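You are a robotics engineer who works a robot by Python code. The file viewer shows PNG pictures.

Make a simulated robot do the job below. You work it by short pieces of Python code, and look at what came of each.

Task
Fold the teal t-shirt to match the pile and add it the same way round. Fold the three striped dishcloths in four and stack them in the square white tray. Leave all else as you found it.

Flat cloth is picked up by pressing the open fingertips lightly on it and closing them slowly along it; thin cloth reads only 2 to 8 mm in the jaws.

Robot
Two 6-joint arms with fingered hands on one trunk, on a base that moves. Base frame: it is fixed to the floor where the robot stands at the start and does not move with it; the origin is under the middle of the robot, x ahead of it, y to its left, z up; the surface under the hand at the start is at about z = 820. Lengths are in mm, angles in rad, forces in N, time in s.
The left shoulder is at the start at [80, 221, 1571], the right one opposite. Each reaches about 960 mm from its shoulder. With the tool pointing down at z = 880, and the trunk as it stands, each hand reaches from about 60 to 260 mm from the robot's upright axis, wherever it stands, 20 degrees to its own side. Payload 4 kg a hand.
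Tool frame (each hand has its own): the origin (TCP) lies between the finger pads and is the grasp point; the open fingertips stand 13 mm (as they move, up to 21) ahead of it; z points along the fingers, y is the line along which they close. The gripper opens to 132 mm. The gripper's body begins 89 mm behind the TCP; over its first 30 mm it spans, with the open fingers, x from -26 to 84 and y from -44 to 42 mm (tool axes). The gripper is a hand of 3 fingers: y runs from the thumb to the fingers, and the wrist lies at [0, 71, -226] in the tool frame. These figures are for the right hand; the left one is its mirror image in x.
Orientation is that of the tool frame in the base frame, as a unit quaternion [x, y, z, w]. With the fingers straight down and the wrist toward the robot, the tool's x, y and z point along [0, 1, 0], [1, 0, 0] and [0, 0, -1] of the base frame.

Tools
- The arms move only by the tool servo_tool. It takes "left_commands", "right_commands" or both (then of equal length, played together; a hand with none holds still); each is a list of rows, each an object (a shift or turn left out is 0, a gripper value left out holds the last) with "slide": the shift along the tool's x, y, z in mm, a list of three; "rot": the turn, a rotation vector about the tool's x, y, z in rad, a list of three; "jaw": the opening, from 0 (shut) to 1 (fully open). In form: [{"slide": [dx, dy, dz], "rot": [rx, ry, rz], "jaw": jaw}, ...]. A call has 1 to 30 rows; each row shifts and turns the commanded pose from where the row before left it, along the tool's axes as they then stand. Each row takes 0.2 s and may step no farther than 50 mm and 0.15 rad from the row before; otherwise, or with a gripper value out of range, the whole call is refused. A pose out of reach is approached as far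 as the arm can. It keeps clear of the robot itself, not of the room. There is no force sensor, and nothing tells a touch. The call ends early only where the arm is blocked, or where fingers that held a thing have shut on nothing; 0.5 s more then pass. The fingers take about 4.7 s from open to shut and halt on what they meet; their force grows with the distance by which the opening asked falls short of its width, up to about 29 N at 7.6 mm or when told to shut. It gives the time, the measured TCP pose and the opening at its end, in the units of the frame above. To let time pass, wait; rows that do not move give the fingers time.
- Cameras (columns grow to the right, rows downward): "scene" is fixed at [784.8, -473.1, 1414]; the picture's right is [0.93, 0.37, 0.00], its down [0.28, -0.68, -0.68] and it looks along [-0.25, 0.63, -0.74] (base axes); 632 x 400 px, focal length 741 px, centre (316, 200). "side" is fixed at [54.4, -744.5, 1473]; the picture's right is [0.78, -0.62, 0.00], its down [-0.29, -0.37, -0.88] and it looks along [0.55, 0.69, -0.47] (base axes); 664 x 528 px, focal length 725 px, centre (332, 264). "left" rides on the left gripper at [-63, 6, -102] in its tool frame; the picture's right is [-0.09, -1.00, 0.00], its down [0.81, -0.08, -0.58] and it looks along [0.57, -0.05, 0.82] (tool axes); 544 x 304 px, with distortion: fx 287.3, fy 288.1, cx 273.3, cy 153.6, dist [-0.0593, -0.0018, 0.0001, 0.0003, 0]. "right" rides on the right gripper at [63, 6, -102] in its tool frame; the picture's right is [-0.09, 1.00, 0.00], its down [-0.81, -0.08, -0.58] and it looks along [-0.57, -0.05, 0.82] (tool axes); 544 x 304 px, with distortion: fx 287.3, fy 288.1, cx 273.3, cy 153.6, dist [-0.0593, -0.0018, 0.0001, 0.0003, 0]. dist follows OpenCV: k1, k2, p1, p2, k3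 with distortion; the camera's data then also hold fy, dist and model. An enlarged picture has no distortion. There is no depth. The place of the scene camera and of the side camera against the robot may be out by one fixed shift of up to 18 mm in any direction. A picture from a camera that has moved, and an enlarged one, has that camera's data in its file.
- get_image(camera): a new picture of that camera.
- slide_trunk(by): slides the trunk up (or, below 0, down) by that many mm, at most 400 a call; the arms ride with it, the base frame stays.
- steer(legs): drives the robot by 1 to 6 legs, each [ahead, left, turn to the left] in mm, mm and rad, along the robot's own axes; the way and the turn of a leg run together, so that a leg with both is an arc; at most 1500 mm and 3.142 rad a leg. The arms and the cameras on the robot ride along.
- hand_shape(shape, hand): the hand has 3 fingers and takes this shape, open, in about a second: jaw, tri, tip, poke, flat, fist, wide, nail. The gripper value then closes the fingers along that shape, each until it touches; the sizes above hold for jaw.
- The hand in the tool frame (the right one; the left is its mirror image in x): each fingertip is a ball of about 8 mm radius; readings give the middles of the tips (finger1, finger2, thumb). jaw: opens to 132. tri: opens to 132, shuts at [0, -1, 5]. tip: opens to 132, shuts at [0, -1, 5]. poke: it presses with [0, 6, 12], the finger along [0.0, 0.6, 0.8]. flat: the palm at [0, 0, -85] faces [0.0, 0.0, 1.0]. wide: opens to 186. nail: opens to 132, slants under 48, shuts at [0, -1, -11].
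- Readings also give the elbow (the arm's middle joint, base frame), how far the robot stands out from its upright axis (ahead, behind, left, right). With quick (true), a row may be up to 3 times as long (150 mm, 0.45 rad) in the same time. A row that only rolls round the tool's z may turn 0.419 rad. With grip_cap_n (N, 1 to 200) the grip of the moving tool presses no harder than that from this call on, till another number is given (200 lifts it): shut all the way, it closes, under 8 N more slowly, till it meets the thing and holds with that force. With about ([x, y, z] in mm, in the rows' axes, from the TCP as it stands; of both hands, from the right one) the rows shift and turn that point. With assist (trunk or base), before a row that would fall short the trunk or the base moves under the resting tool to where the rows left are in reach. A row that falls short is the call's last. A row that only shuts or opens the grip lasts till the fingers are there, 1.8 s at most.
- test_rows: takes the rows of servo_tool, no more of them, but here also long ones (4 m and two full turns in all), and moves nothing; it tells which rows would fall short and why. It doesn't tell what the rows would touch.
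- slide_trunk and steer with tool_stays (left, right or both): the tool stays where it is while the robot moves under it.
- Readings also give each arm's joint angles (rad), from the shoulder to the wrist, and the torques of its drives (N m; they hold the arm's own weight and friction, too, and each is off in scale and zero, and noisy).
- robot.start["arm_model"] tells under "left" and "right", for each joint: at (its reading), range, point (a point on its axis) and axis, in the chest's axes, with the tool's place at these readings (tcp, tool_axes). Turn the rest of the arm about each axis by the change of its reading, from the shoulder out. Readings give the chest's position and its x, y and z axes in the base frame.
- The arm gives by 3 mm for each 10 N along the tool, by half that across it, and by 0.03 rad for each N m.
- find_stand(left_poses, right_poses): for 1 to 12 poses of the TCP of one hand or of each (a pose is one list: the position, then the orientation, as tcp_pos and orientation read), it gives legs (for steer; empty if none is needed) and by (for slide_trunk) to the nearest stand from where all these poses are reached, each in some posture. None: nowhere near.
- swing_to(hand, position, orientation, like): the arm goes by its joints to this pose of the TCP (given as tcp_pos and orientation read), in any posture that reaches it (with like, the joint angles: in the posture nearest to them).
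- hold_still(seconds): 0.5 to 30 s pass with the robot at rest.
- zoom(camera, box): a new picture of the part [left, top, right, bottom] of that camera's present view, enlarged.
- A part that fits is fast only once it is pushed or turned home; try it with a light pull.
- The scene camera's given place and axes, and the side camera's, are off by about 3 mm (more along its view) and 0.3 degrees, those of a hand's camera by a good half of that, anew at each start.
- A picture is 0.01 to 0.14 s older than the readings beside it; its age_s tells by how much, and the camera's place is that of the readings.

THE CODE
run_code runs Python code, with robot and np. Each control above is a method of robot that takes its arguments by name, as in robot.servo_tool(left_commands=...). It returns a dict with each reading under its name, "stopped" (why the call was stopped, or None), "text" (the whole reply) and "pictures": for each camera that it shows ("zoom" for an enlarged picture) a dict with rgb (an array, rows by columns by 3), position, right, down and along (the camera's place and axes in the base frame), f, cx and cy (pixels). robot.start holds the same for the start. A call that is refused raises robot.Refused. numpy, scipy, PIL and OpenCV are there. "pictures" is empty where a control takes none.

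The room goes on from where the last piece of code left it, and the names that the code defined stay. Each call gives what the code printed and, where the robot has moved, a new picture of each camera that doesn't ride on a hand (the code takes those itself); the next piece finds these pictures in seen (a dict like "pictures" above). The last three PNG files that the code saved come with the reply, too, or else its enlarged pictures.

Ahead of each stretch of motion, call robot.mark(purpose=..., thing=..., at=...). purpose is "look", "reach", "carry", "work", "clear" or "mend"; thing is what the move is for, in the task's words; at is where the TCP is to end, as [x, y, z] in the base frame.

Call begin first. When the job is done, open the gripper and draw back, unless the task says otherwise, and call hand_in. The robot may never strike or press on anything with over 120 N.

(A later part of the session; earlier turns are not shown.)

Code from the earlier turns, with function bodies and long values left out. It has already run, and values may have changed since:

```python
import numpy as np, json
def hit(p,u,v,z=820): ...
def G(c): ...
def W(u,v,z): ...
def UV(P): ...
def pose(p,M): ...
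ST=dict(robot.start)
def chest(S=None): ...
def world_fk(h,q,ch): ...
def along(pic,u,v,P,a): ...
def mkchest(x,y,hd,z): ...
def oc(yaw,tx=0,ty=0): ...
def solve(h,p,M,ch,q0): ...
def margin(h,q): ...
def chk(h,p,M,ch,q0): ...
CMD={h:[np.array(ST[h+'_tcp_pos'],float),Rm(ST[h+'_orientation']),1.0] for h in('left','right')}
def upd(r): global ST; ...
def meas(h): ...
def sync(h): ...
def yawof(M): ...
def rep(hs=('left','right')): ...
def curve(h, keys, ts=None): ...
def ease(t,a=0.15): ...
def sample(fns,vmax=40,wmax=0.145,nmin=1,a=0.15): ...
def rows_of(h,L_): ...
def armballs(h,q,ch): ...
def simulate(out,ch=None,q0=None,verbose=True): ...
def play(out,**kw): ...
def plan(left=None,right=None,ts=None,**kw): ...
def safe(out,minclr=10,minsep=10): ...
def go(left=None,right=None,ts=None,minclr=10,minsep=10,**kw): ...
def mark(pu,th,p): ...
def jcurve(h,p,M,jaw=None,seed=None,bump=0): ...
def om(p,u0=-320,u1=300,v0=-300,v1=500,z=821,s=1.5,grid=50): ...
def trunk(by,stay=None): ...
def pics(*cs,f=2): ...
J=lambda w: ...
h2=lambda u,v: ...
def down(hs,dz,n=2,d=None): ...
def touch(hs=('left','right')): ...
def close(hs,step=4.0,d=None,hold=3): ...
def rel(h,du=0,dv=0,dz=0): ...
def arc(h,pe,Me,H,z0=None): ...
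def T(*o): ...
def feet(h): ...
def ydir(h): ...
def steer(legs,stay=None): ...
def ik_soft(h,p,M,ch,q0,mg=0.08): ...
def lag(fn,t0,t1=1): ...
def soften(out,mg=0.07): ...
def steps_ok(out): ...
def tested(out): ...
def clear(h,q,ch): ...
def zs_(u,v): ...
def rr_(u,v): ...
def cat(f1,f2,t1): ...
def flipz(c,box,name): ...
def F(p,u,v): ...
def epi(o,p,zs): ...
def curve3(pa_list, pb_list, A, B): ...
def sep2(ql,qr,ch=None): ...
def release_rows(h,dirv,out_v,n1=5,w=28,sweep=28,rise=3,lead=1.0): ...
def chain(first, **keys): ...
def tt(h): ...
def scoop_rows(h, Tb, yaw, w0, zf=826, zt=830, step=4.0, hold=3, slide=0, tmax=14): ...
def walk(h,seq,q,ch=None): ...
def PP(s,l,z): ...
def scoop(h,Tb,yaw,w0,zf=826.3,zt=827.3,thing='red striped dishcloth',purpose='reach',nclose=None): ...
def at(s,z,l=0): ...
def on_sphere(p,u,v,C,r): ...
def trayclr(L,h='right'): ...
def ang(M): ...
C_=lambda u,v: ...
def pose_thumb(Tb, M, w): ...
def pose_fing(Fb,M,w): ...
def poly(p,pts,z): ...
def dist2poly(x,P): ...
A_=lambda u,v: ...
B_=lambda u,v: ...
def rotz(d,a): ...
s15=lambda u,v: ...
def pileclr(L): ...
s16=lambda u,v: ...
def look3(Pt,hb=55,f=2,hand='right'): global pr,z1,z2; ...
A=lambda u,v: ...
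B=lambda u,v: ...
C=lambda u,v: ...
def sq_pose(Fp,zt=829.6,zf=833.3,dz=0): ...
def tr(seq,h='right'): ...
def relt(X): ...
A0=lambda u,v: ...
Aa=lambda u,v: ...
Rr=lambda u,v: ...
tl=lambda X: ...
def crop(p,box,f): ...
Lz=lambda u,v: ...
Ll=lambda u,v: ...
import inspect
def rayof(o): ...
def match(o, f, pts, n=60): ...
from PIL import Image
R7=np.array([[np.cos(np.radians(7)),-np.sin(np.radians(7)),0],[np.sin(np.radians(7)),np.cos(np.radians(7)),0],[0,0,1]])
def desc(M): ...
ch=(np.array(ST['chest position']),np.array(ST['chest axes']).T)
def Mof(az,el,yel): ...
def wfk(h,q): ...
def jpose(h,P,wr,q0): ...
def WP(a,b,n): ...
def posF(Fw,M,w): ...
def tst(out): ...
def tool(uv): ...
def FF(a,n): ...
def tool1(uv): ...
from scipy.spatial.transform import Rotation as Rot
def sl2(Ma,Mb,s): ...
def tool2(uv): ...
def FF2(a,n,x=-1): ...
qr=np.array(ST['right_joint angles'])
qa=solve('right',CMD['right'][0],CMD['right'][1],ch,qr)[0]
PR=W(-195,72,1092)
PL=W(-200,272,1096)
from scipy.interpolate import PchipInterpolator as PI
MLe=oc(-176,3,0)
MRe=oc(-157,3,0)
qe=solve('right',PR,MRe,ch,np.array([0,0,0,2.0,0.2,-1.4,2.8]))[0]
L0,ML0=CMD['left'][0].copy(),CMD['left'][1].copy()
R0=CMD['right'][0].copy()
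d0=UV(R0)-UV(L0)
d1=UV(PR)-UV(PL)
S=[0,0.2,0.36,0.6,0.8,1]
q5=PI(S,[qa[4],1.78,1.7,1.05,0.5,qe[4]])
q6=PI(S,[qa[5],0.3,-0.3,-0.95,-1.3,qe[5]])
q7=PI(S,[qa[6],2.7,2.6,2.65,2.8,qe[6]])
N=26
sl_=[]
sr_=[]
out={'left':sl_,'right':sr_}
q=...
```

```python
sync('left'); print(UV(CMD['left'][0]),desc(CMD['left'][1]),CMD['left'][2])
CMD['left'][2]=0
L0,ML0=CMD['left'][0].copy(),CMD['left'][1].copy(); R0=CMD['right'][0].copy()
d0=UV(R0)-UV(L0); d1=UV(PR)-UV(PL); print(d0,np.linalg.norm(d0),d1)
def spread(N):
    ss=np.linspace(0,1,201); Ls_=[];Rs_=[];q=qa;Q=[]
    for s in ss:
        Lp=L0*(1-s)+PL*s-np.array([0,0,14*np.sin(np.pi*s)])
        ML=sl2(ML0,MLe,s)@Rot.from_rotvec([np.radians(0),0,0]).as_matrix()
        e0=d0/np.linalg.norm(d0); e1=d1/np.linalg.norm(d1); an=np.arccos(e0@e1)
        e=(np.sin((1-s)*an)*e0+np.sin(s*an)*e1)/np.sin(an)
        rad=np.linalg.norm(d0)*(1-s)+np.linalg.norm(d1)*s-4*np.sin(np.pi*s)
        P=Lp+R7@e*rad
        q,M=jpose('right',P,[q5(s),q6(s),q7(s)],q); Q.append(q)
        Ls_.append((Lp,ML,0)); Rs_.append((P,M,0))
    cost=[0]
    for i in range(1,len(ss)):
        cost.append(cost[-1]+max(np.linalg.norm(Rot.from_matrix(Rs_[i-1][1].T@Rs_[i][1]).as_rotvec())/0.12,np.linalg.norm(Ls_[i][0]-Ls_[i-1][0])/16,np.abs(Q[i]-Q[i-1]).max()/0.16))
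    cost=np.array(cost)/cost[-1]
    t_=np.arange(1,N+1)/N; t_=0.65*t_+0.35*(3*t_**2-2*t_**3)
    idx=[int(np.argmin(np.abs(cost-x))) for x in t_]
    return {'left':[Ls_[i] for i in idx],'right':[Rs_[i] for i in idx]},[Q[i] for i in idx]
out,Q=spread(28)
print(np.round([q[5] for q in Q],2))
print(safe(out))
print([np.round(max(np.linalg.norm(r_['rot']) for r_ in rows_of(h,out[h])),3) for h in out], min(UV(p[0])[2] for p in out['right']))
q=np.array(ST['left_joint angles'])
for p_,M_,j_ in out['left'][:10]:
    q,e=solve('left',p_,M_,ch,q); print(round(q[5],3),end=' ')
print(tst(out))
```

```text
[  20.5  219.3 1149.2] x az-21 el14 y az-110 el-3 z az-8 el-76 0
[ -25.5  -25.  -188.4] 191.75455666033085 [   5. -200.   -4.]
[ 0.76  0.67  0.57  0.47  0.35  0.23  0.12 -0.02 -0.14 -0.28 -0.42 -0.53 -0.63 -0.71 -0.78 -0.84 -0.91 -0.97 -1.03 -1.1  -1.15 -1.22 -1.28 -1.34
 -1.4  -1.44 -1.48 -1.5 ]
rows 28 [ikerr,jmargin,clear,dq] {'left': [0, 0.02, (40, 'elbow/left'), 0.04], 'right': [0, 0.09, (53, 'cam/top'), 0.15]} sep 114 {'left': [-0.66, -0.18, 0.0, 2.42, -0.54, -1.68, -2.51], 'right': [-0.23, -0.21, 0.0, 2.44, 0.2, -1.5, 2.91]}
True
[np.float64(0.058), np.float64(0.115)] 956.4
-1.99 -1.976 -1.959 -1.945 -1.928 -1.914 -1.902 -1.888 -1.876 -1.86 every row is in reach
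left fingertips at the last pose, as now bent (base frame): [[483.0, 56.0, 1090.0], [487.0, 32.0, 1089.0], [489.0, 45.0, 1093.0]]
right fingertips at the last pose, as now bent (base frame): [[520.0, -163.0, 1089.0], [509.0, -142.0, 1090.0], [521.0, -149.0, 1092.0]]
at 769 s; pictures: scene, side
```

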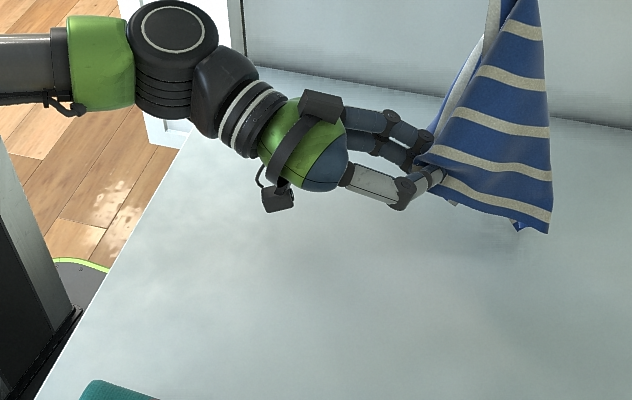

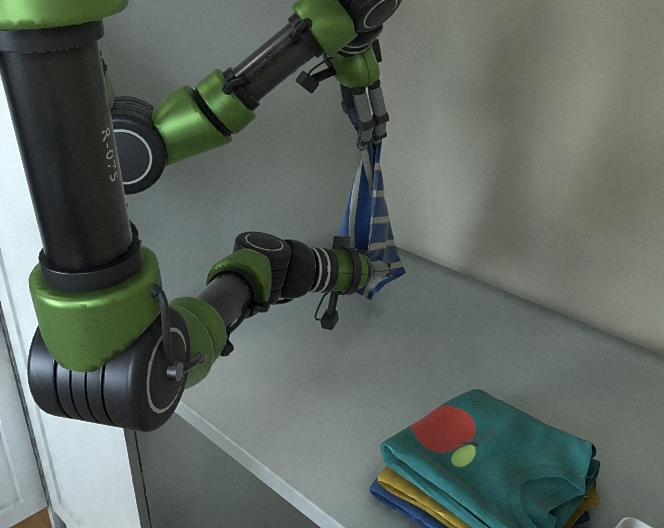

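```python
def chkpose():
    for h in ('left','right'):
        p=np.array(ST[h+'_tcp_pos']); M=Rot.from_quat(ST[h+'_orientation']).as_matrix()
        print(h,UV(p),'err',round(float(np.linalg.norm(p-CMD[h][0])),1),round(float(np.linalg.norm(Rot.from_matrix(M.T@CMD[h][1]).as_rotvec())),3),'w',ST[h+'_width'],ST[h+'_joint angles'])
    print('stopped',ST['stopped'])
mark('work','blue striped dishcloth',PR)
r=play(out); chkpose()
robot.hold_still(seconds=2)
look3(W(-197,172,985),hb=165)
```

```text
left [-200.2  272.  1095.8] err 0.3 0.002 w 0.0 [-0.668, -0.183, 0.0, 2.428, -0.548, -1.679, -2.501]
right [-196.2   72.9 1093.9] err 2.4 0.003 w 0.0 [-0.236, -0.222, 0.0, 2.454, 0.197, -1.499, 2.913]
stopped None
at 777 s; pictures: scene, side, a.png, b.png, c.png
```

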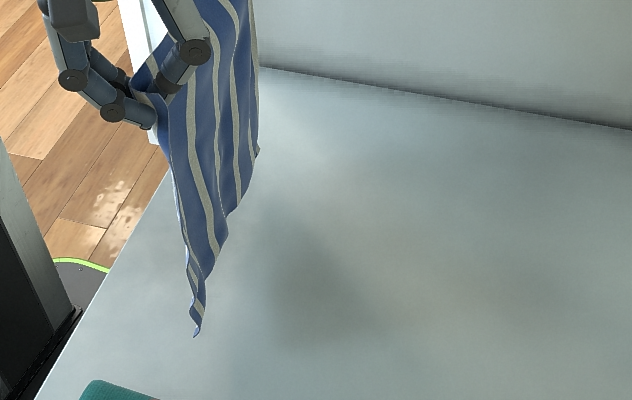

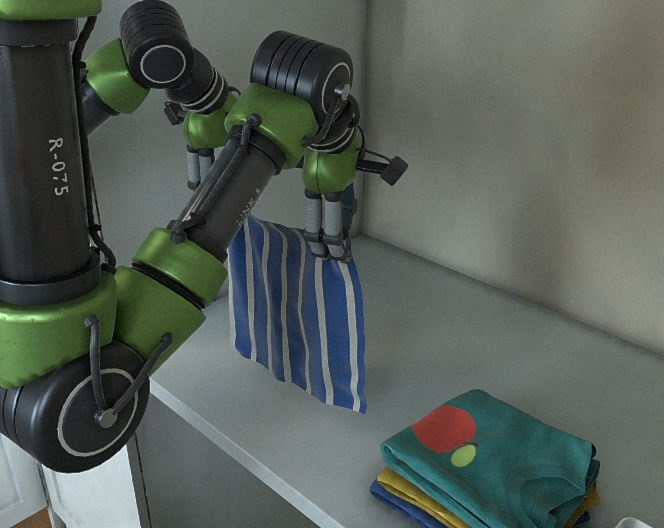

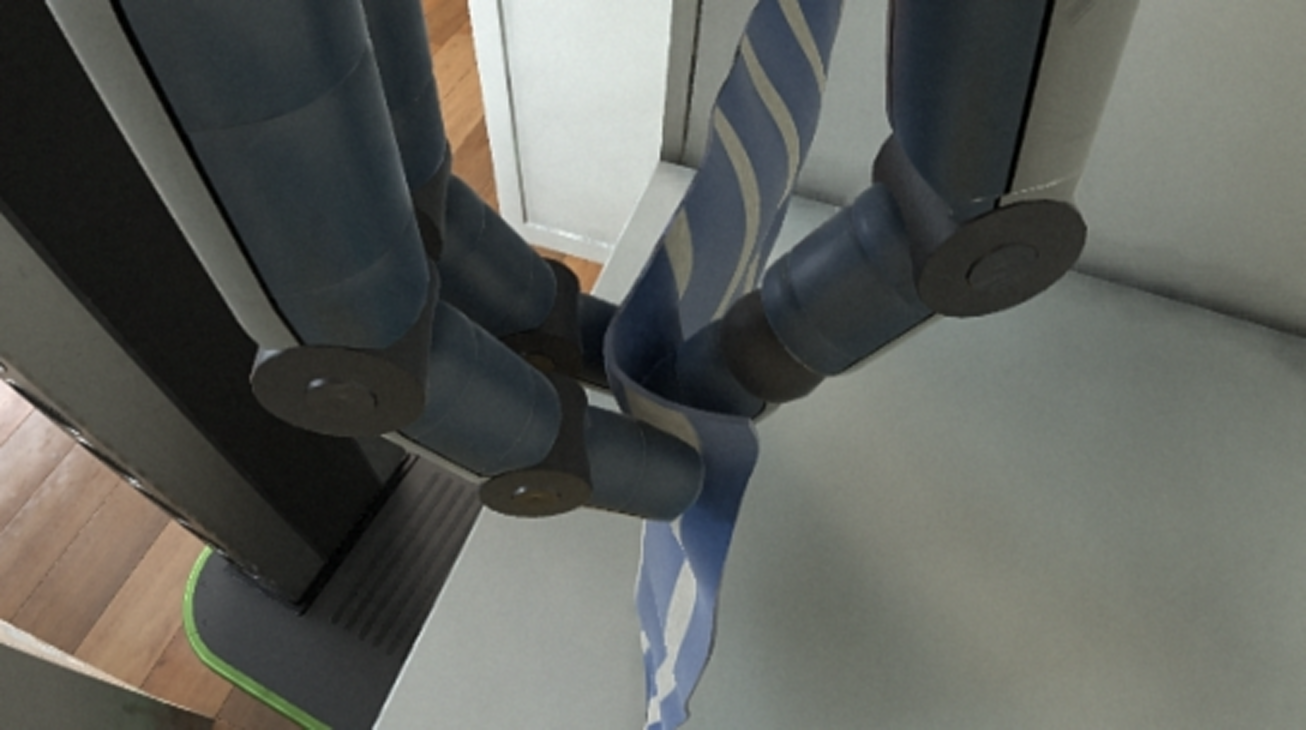

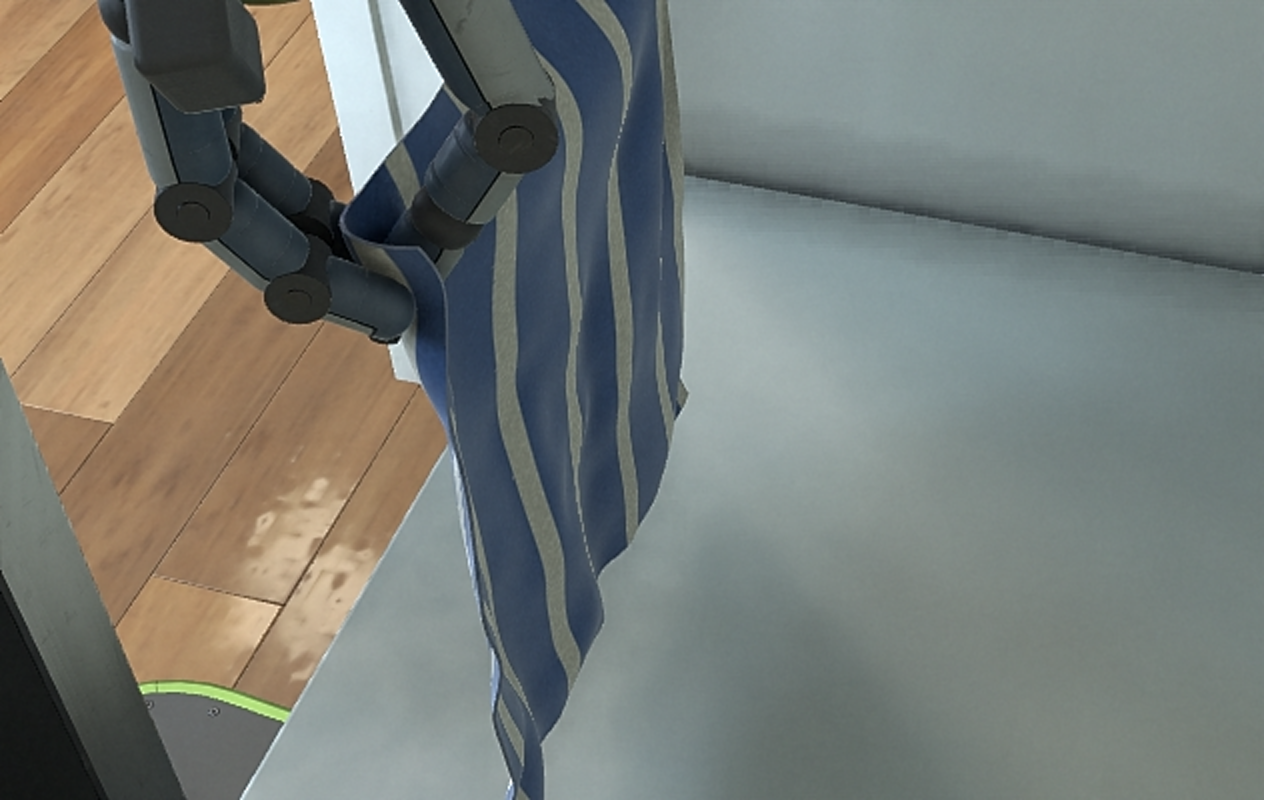

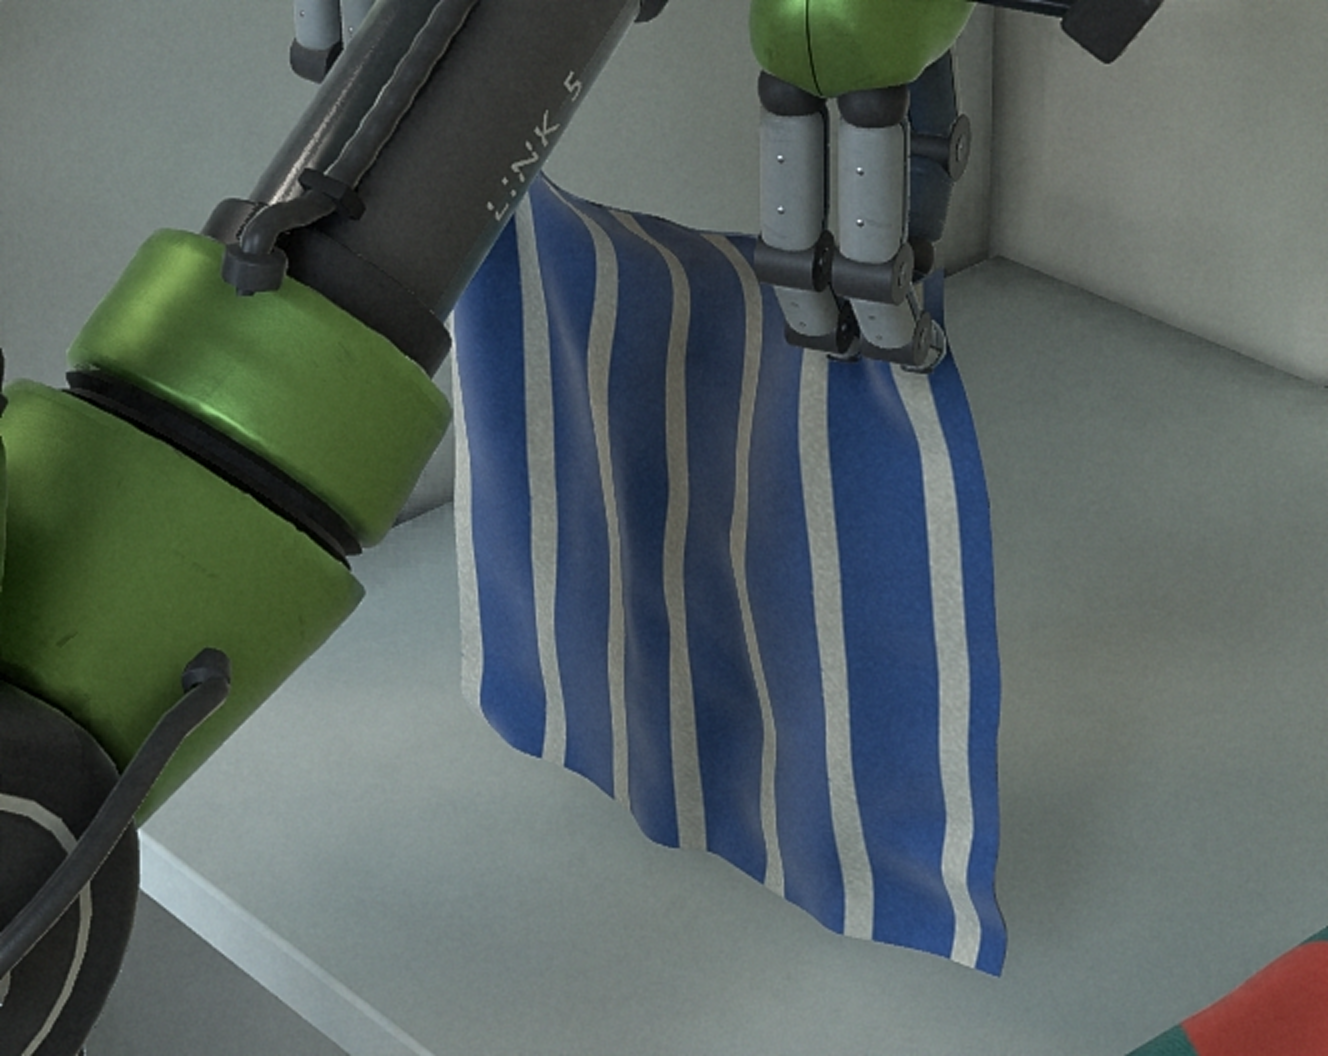

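```python
pl=G('left'); s_=G('scene')
print('BR',T((s_,196,337),C(1001,976)))
print('BL',T(B(688,397),C(463,695)))
print('TR',T(A(752,420),B(420,248),C(944,270)))
print('top b6',T(A(683,208),B(400,143)))
print('top b5',T(A(716,108),C(712,234)), 'b4',T(A(744,36),C(622,210)))
Image.fromarray(pl['rgb']).resize((1306,730),Image.LANCZOS).save('a.png')
```

```text
BR (array([-174.5,   38.9,  861.1]), [1.0, 1.0])
BL (array([-196.4,  288.9,  858.7]), [5.8, 5.8])
TR (array([-178.8,   65. , 1111.1]), [0.5, 0.2, 0.4])
top b6 (array([-199.7,  101. , 1113.3]), [0.1, 0.1])
top b5 (array([-202.8,  140.1, 1107.1]), [0.8, 0.8]) b4 (array([-204.9,  179.2, 1103.1]), [0.7, 0.7])
at 777 s; pictures: a.png
```

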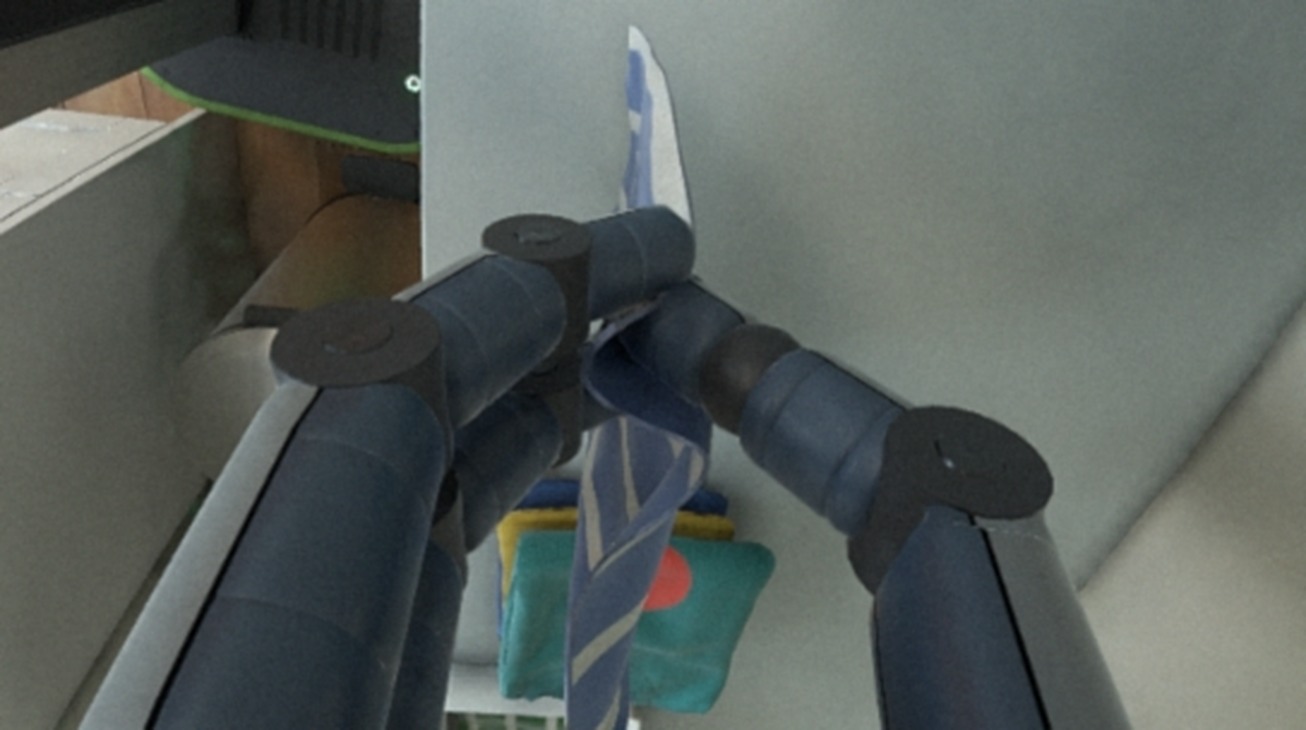

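```python
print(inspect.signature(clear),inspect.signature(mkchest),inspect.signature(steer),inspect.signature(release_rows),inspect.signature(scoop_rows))
c,Cc=np.array(ST['chest position']),np.array(ST['chest axes']).T
ch=(c,Cc)
ql=np.array(ST['left_joint angles']); qr=np.array(ST['right_joint angles'])
print(clear('left',ql,ch) if True else '')
for dx,dy in [(-138,-17),(-135,-45)]:
    ch2=(c+np.array([dx,dy,0]),Cc)
    print(dx,dy)
    for h,P,o in [('left',(-312,285,1040),(-176,3,0)),('left',(-110,290,914),(-176,5,0)),('left',(-70,290,900),(-176,5,0)),('left',(-200,290,900),(-176,20,0)),('left',(-270,290,851),(-176,33,0)),('left',(-305,290,860),(-176,33,0)),
                  ('right',(-312,83,1036),(-157,3,0)),('right',(-110,88,910),(-160,5,0)),('right',(-200,88,900),(-158,20,0)),('right',(-270,88,851),(-158,33,0)),('right',(-305,88,860),(-158,33,0)),('right',(-300,80,812),(-155,54,0)),('right',(-233,290,835),(-92,0,0))]:
        q,e=solve(h,W(*P),oc(*o),ch2,ql if h=='left' else qr)
        print('  ',h,P,o,q,round(float(e),1),clear(h,q,ch2))
```

```text
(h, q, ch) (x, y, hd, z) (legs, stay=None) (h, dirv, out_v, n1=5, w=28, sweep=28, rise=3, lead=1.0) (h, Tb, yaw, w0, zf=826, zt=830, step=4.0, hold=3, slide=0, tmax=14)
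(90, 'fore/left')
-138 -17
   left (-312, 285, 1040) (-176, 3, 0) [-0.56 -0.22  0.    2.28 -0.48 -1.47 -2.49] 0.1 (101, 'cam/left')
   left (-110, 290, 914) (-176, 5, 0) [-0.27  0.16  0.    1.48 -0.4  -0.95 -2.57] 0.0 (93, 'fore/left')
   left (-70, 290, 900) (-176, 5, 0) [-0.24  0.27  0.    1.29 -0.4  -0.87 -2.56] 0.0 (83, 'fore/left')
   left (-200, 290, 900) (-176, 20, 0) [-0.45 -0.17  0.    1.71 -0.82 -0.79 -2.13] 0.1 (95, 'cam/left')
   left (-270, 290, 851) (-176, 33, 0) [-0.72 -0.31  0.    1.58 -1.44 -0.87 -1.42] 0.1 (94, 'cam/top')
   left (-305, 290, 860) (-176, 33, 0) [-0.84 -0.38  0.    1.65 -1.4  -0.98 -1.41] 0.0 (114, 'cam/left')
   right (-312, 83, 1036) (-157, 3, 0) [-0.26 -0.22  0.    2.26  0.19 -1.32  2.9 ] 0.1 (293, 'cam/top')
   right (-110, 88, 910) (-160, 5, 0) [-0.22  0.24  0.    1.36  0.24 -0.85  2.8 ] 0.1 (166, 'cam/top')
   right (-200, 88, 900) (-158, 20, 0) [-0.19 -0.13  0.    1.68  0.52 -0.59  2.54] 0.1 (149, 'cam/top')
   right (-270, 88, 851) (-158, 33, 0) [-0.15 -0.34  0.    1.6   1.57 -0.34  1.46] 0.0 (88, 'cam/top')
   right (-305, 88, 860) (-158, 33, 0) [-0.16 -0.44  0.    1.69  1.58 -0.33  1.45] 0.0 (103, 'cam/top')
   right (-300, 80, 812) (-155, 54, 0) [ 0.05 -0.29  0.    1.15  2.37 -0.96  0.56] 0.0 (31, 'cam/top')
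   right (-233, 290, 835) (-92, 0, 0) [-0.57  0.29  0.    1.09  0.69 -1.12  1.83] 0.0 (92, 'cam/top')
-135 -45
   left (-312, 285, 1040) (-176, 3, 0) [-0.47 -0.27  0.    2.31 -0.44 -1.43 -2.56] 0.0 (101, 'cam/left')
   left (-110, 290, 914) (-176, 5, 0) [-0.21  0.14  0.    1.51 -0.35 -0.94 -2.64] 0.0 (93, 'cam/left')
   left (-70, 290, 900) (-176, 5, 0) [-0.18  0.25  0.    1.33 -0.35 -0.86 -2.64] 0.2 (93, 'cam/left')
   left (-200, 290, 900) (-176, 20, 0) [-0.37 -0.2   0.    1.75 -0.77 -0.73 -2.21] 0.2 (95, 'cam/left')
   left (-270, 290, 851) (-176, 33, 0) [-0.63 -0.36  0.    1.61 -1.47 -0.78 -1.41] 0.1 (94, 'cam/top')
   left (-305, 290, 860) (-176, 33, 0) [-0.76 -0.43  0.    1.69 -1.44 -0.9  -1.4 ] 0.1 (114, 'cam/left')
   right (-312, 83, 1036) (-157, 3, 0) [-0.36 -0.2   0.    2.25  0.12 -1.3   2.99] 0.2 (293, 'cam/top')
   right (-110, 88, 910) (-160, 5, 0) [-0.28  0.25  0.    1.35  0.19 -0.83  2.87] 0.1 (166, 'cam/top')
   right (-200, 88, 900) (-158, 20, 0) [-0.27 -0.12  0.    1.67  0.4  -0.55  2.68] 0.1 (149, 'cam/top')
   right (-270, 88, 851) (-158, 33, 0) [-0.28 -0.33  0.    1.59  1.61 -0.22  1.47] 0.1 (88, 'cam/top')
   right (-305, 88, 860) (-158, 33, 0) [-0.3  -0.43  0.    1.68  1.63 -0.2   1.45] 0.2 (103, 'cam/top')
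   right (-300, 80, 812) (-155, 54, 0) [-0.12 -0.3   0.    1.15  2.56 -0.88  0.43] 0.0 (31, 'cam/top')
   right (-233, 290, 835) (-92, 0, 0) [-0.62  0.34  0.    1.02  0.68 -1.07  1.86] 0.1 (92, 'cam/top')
at 777 s; pictures: none, as the robot has not moved
```

```python
mark('carry','blue striped dishcloth',np.array(ST['right_tcp_pos'])+np.array([-138,-17,0]))
r=robot.steer(legs=[[-138,-17,0]]); upd(r)
for h in ('left','right'):
    sync(h); CMD[h][2]=0
chkpose(); print(ST['robot x, y, heading'],ST['chest position'])
c,Cc=np.array(ST['chest position']),np.array(ST['chest axes']).T; ch=(c,Cc)
Lq=[(W(-312,282,1046),oc(-176,3,0),0),(W(-252,288,1004),oc(-176,5,0),0),(W(-178,290,950),oc(-176,7,0),0),(W(-128,290,916),oc(-176,8,0),0)]
Rq=[(W(-312,80,1041),oc(-158,3,0),0),(W(-252,85,999),oc(-160,5,0),0),(W(-178,87,946),oc(-163,7,0),0),(W(-128,87,912),oc(-165,8,0),0)]
out=plan(left=Lq,right=Rq,vmax=19)
print(safe(out)); print(tst(out)[:60])
```

```text
left [-338.4  272.  1095.4] err 0.0 0.0 w 0.0 [-0.667, -0.183, 0.0, 2.428, -0.548, -1.679, -2.503]
right [-334.6   72.7 1093.6] err 0.0 0.0 w 0.0 [-0.234, -0.22, 0.0, 2.454, 0.197, -1.501, 2.913]
stopped None
[-19.4, -46.4, 0.003] [-14.6, -47.3, 1509.5]
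rows 19 [ikerr,jmargin,clear,dq] {'left': [0, 0.16, (93, 'cam/left'), 0.07], 'right': [0, 0.08, (167, 'cam/top'), 0.07]} sep 112 {'left': [-0.3, 0.09, 0.0, 1.56, -0.45, -0.93, -2.52], 'right': [-0.23, 0.15, 0.0, 1.47, 0.16, -0.8, 2.93]}
True
every row is in reach
left fingertips at the last pose, as n
at 780 s; pictures: scene, side
```

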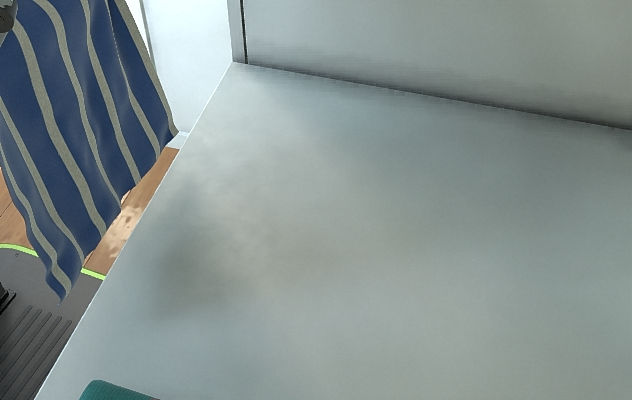

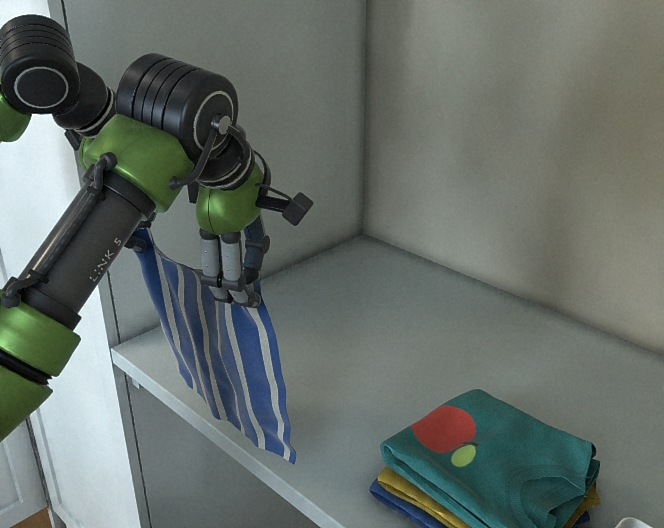

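```python
robot.hold_still(seconds=4)
Lq=[(W(-344,278,1056),oc(-176,3,0),0),(W(-318,284,1030),oc(-176,4,0),0),(W(-245,289,1003),oc(-176,5,0),0),(W(-172,290,953),oc(-176,7,0),0),(W(-124,290,916),oc(-176,8,0),0)]
Rq=[(W(-346,77,1052),oc(-158,3,0),0),(W(-321,82,1026),oc(-159,4,0),0),(W(-247,86,999),oc(-161,5,0),0),(W(-173,87,949),oc(-163,7,0),0),(W(-126,87,912),oc(-165,8,0),0)]
out=plan(left=Lq,right=Rq,vmax=18)
print(safe(out)); t=tst(out); print(t[:60])
if 'every row' in t:
    mark('work','blue striped dishcloth',Rq[-1][0])
    r=play(out); chkpose()
    look3(W(-215,185,850),hb=175)
```

```text
rows 23 [ikerr,jmargin,clear,dq] {'left': [0, 0.15, (93, 'cam/left'), 0.06], 'right': [0, 0.07, (167, 'cam/top'), 0.06]} sep 112 {'left': [-0.29, 0.1, 0.0, 1.55, -0.45, -0.93, -2.52], 'right': [-0.23, 0.16, 0.0, 1.46, 0.16, -0.8, 2.93]}
True
every row is in reach
left fingertips at the last pose, as n
left [-125.   289.5  915.9] err 1.1 0.005 w 0.0 [-0.298, 0.084, 0.0, 1.573, -0.457, -0.932, -2.512]
right [-126.6   87.3  912.5] err 0.8 0.004 w 0.0 [-0.232, 0.147, 0.0, 1.485, 0.159, -0.806, 2.932]
stopped None
at 793 s; pictures: scene, side, a.png, b.png, c.png
```

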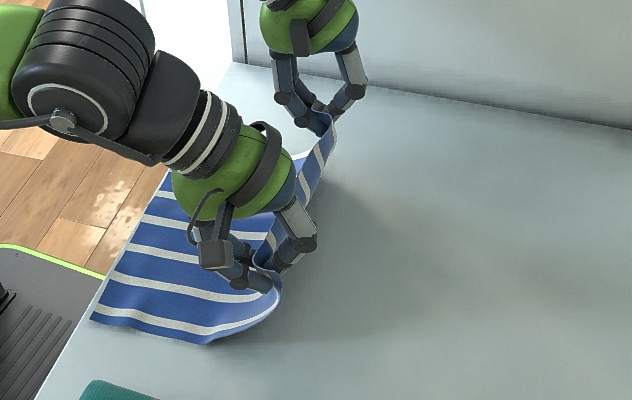

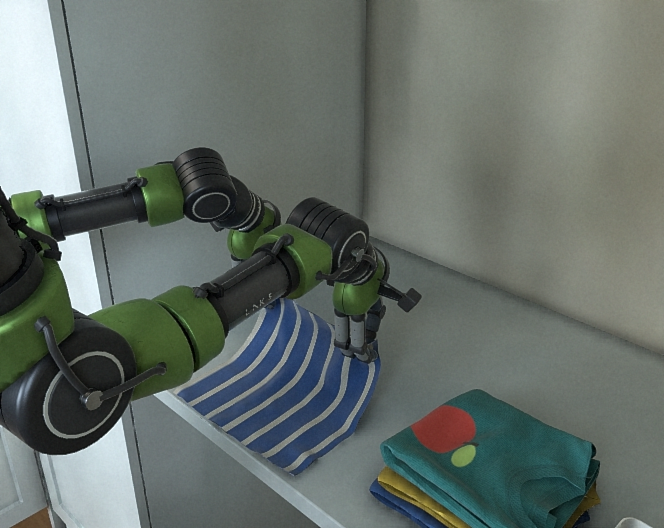

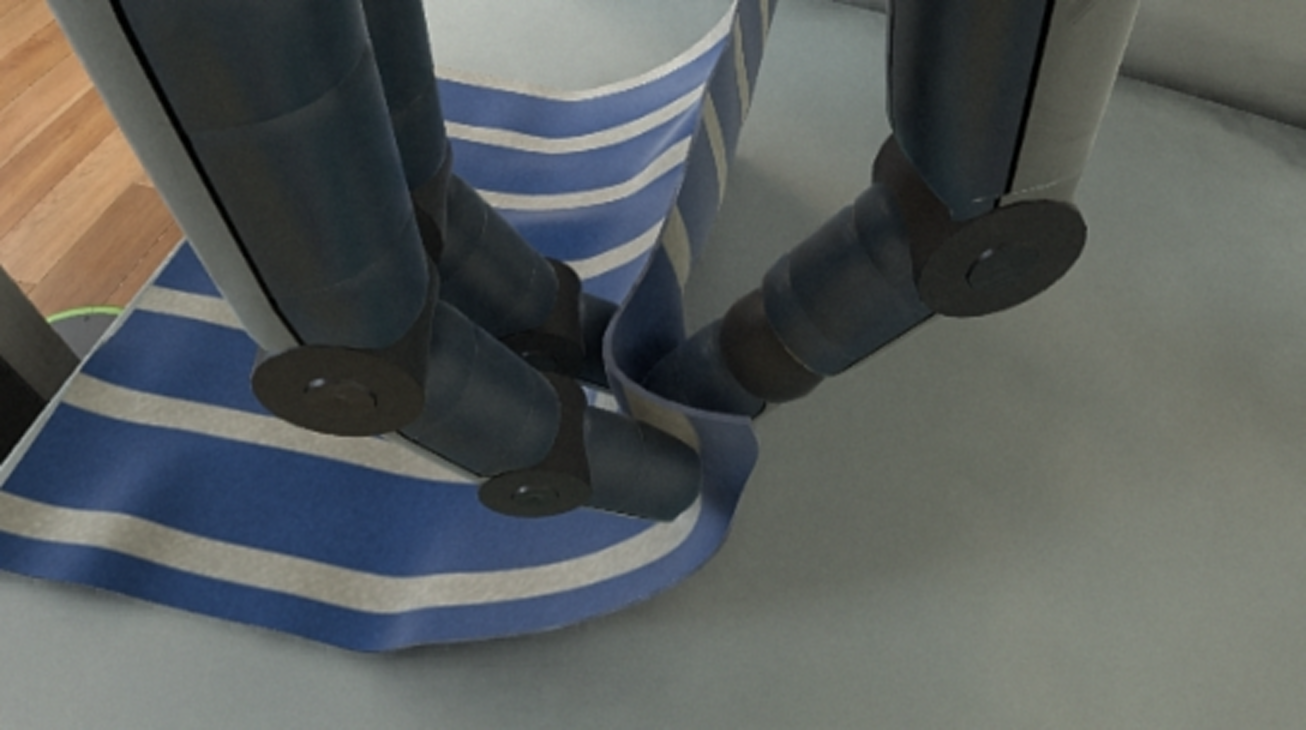

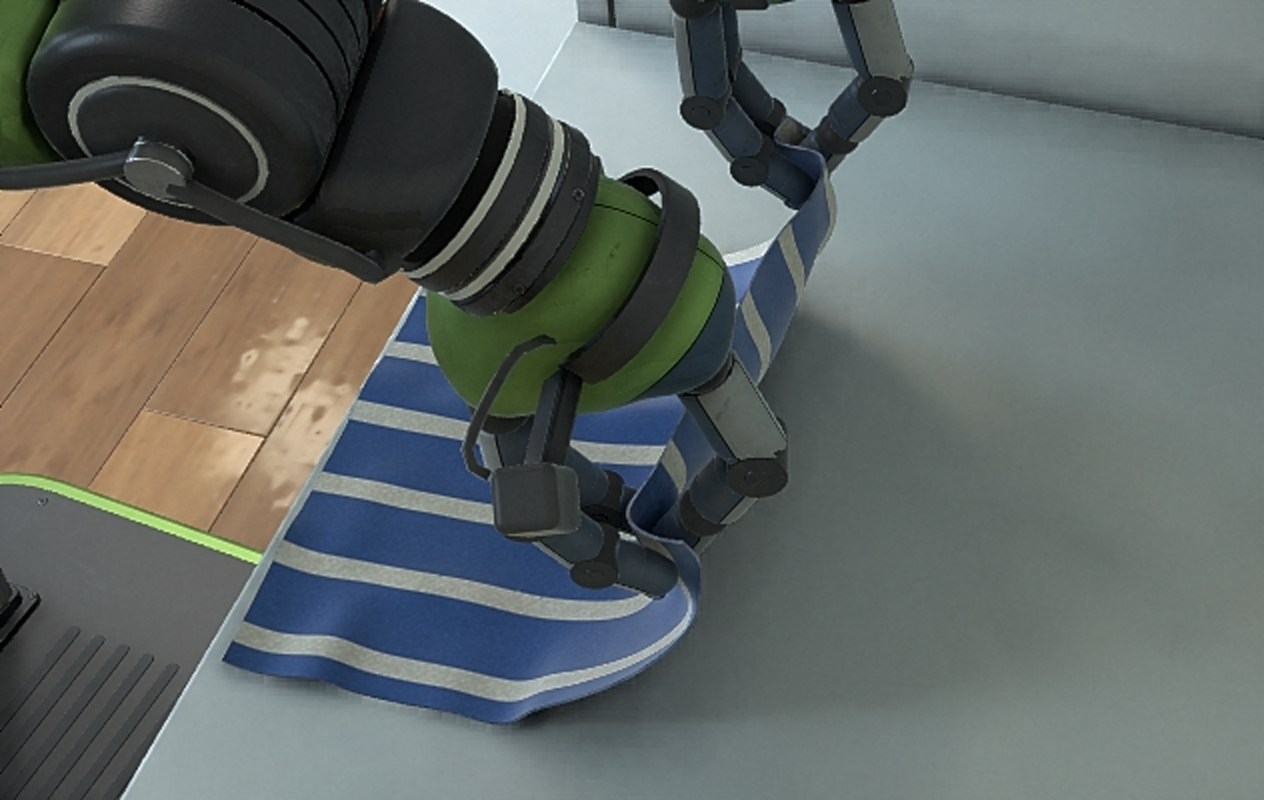

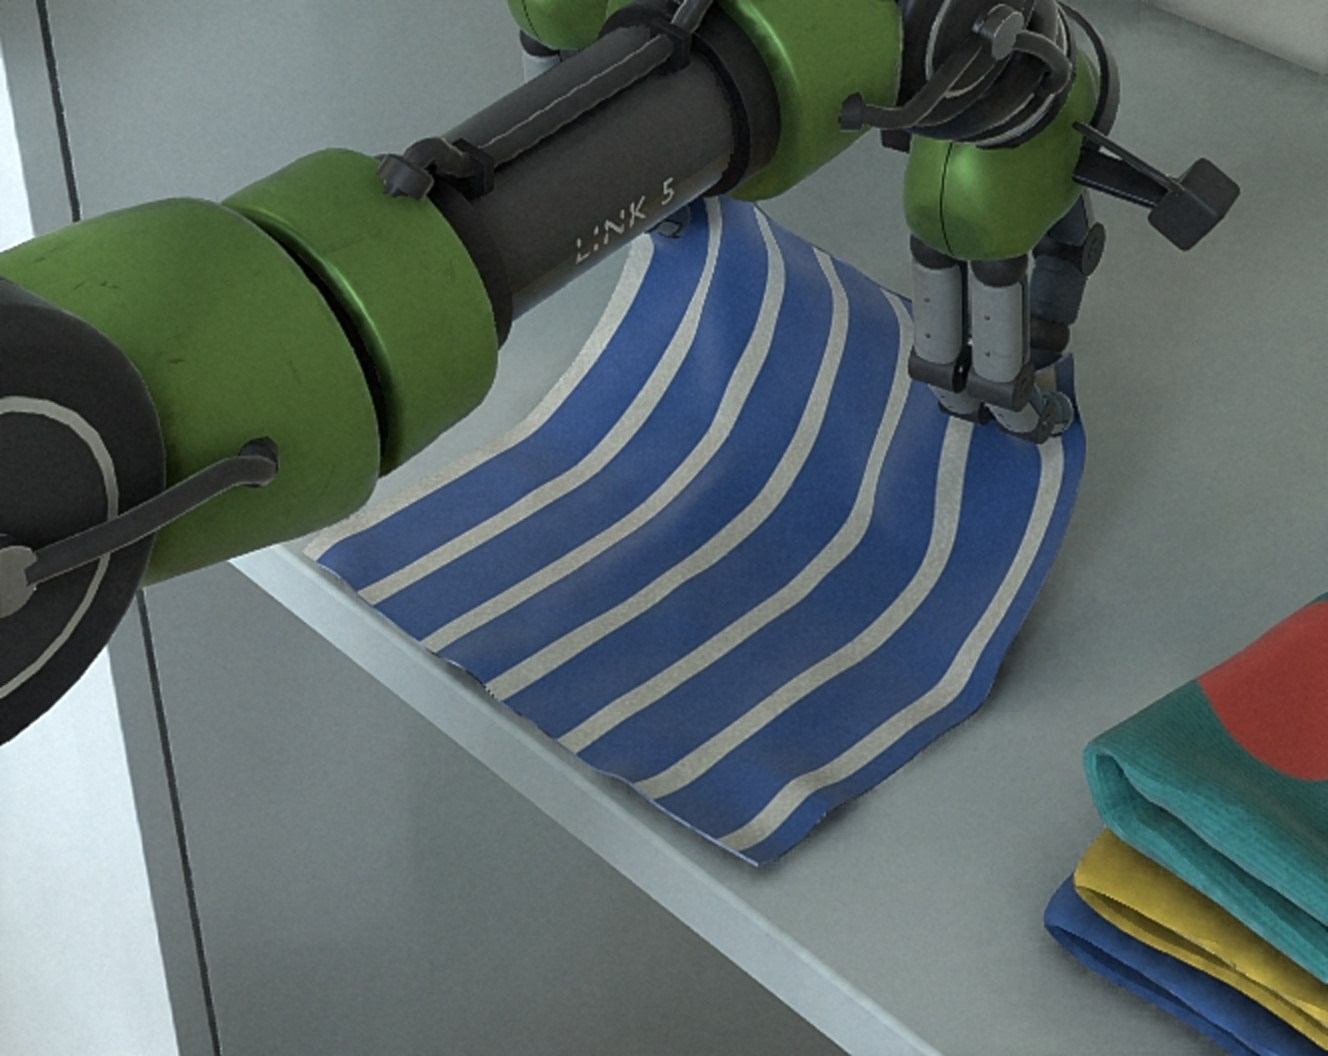

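```python
def HU(o,z=823): return UV(hit(o[0],o[1],o[2],z)) if np.abs(hit(o[0],o[1],o[2],z)[0]-400)<330 and False else hit(o[0],o[1],o[2],z)
print(hit(*B(223,660),823), hit(*C(760,866),823))
print('NR',T(B(223,660),C(760,866)))
print('b7',T(B(236,633),C(730,846)),'b6',T(B(279,551),C(645,790)),'b5',T(B(317,481),C(568,744)),'b4',T(B(352,411),C(494,693)),'b3',T(B(388,349),C(429,644)))
for n,p in [('NL',(302,550)),('b2',(368,598)),('b1far',(522,436)),('b2far',(590,465)),('b4far',(757,505)),('b6far',(867,637)),('b7far',(947,695)),('Rfar',(978,712))]:
    print(n,hit(*C(*p),823))
print('Rfar',T(B(505,723),C(978,712)),T(A(372,652),B(505,723)))
pl=G('left'); Image.fromarray(pl['rgb']).resize((1306,730),Image.LANCZOS).save('a.png')
print('edge',hit(*B(120,798),820),hit(*B(578,22),820))
```

```text
[ 421.94 -184.65  823.  ] [ 425.36 -182.22  823.  ]
NR (array([-291.5,   50.8,  826.2]), [0.5, 0.5])
b7 (array([-292.5,   63.9,  826.3]), [1.0, 1.0]) b6 (array([-294.2,  105. ,  825.3]), [1.0, 1.0]) b5 (array([-296.2,  144.2,  822.7]), [1.0, 1.0]) b4 (array([-298. ,  183.6,  822.9]), [1.0, 1.0]) b3 (array([-297.9,  222.2,  822.6]), [1.1, 1.1])
NL [385.74  64.06 823.  ]
b2 [391.53  22.4  823.  ]
b1far [491.6   75.76 823.  ]
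b2far [502.56  41.53 823.  ]
b4far [539.73 -21.93 823.  ]
b6far [ 524.59 -112.21  823.  ]
b7far [ 527.43 -155.3   823.  ]
Rfar [ 530.33 -169.15  823.  ]
Rfar (array([-179.8,   56.8,  818.6]), [0.6, 0.6]) (array([-179.4,   54.6,  821.6]), [0.7, 0.7])
edge [ 419.14 -247.9   820.  ] [367.21 231.54 820.  ]
at 793 s; pictures: a.png
```

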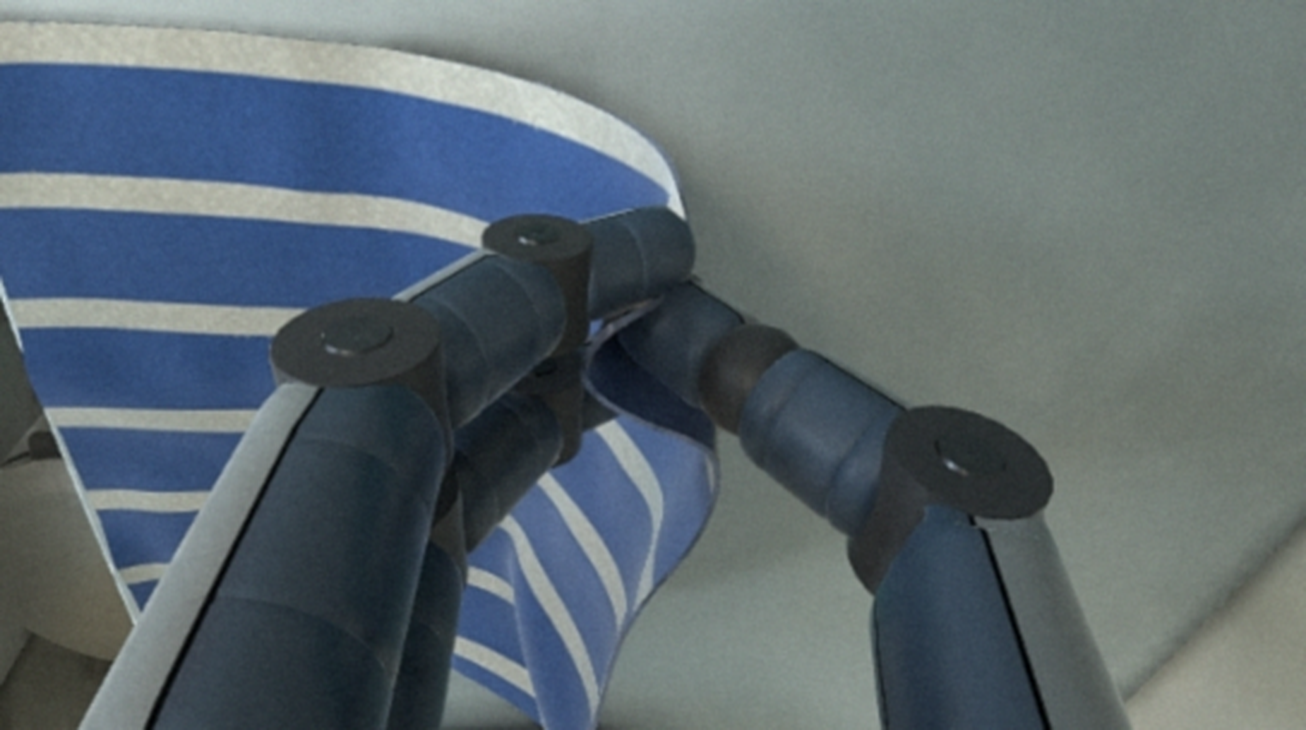

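```python
Lq=[(W(-176,286,912),oc(-176,12,0),0),(W(-226,282,886),oc(-176,20,0),0),(W(-264,279.5,853),oc(-176,28,0),0)]
Rq=[(W(-172,83,910),oc(-162,12,0),0),(W(-219,79,885),oc(-160,20,0),0),(W(-254,76.5,853),oc(-159,28,0),0)]
out=plan(left=Lq,right=Rq,vmax=15)
print(safe(out)); t=tst(out); print(t[:60])
if 'every row' in t:
    mark('work','blue striped dishcloth',Rq[-1][0])
    r=play(out); chkpose()
    look3(W(-228,178,835),hb=150)
```

```text
rows 13 [ikerr,jmargin,clear,dq] {'left': [0, 0.49, (94, 'cam/left'), 0.13], 'right': [0, 0.08, (25, 'cam/top'), 0.19]} sep 113 {'left': [-0.69, -0.28, 0.0, 1.61, -1.27, -0.84, -1.58], 'right': [-0.13, -0.29, 0.0, 1.61, 1.14, -0.36, 1.89]}
True
every row is in reach
left fingertips at the last pose, as n
left [-265.4  278.4  853.7] err 1.9 0.005 w 0.0 [-0.698, -0.29, 0.0, 1.618, -1.272, -0.855, -1.571]
right [-255.3   76.6  853.2] err 1.3 0.002 w 0.0 [-0.136, -0.302, 0.0, 1.627, 1.127, -0.363, 1.904]
stopped None
at 796 s; pictures: scene, side, a.png, b.png, c.png
```

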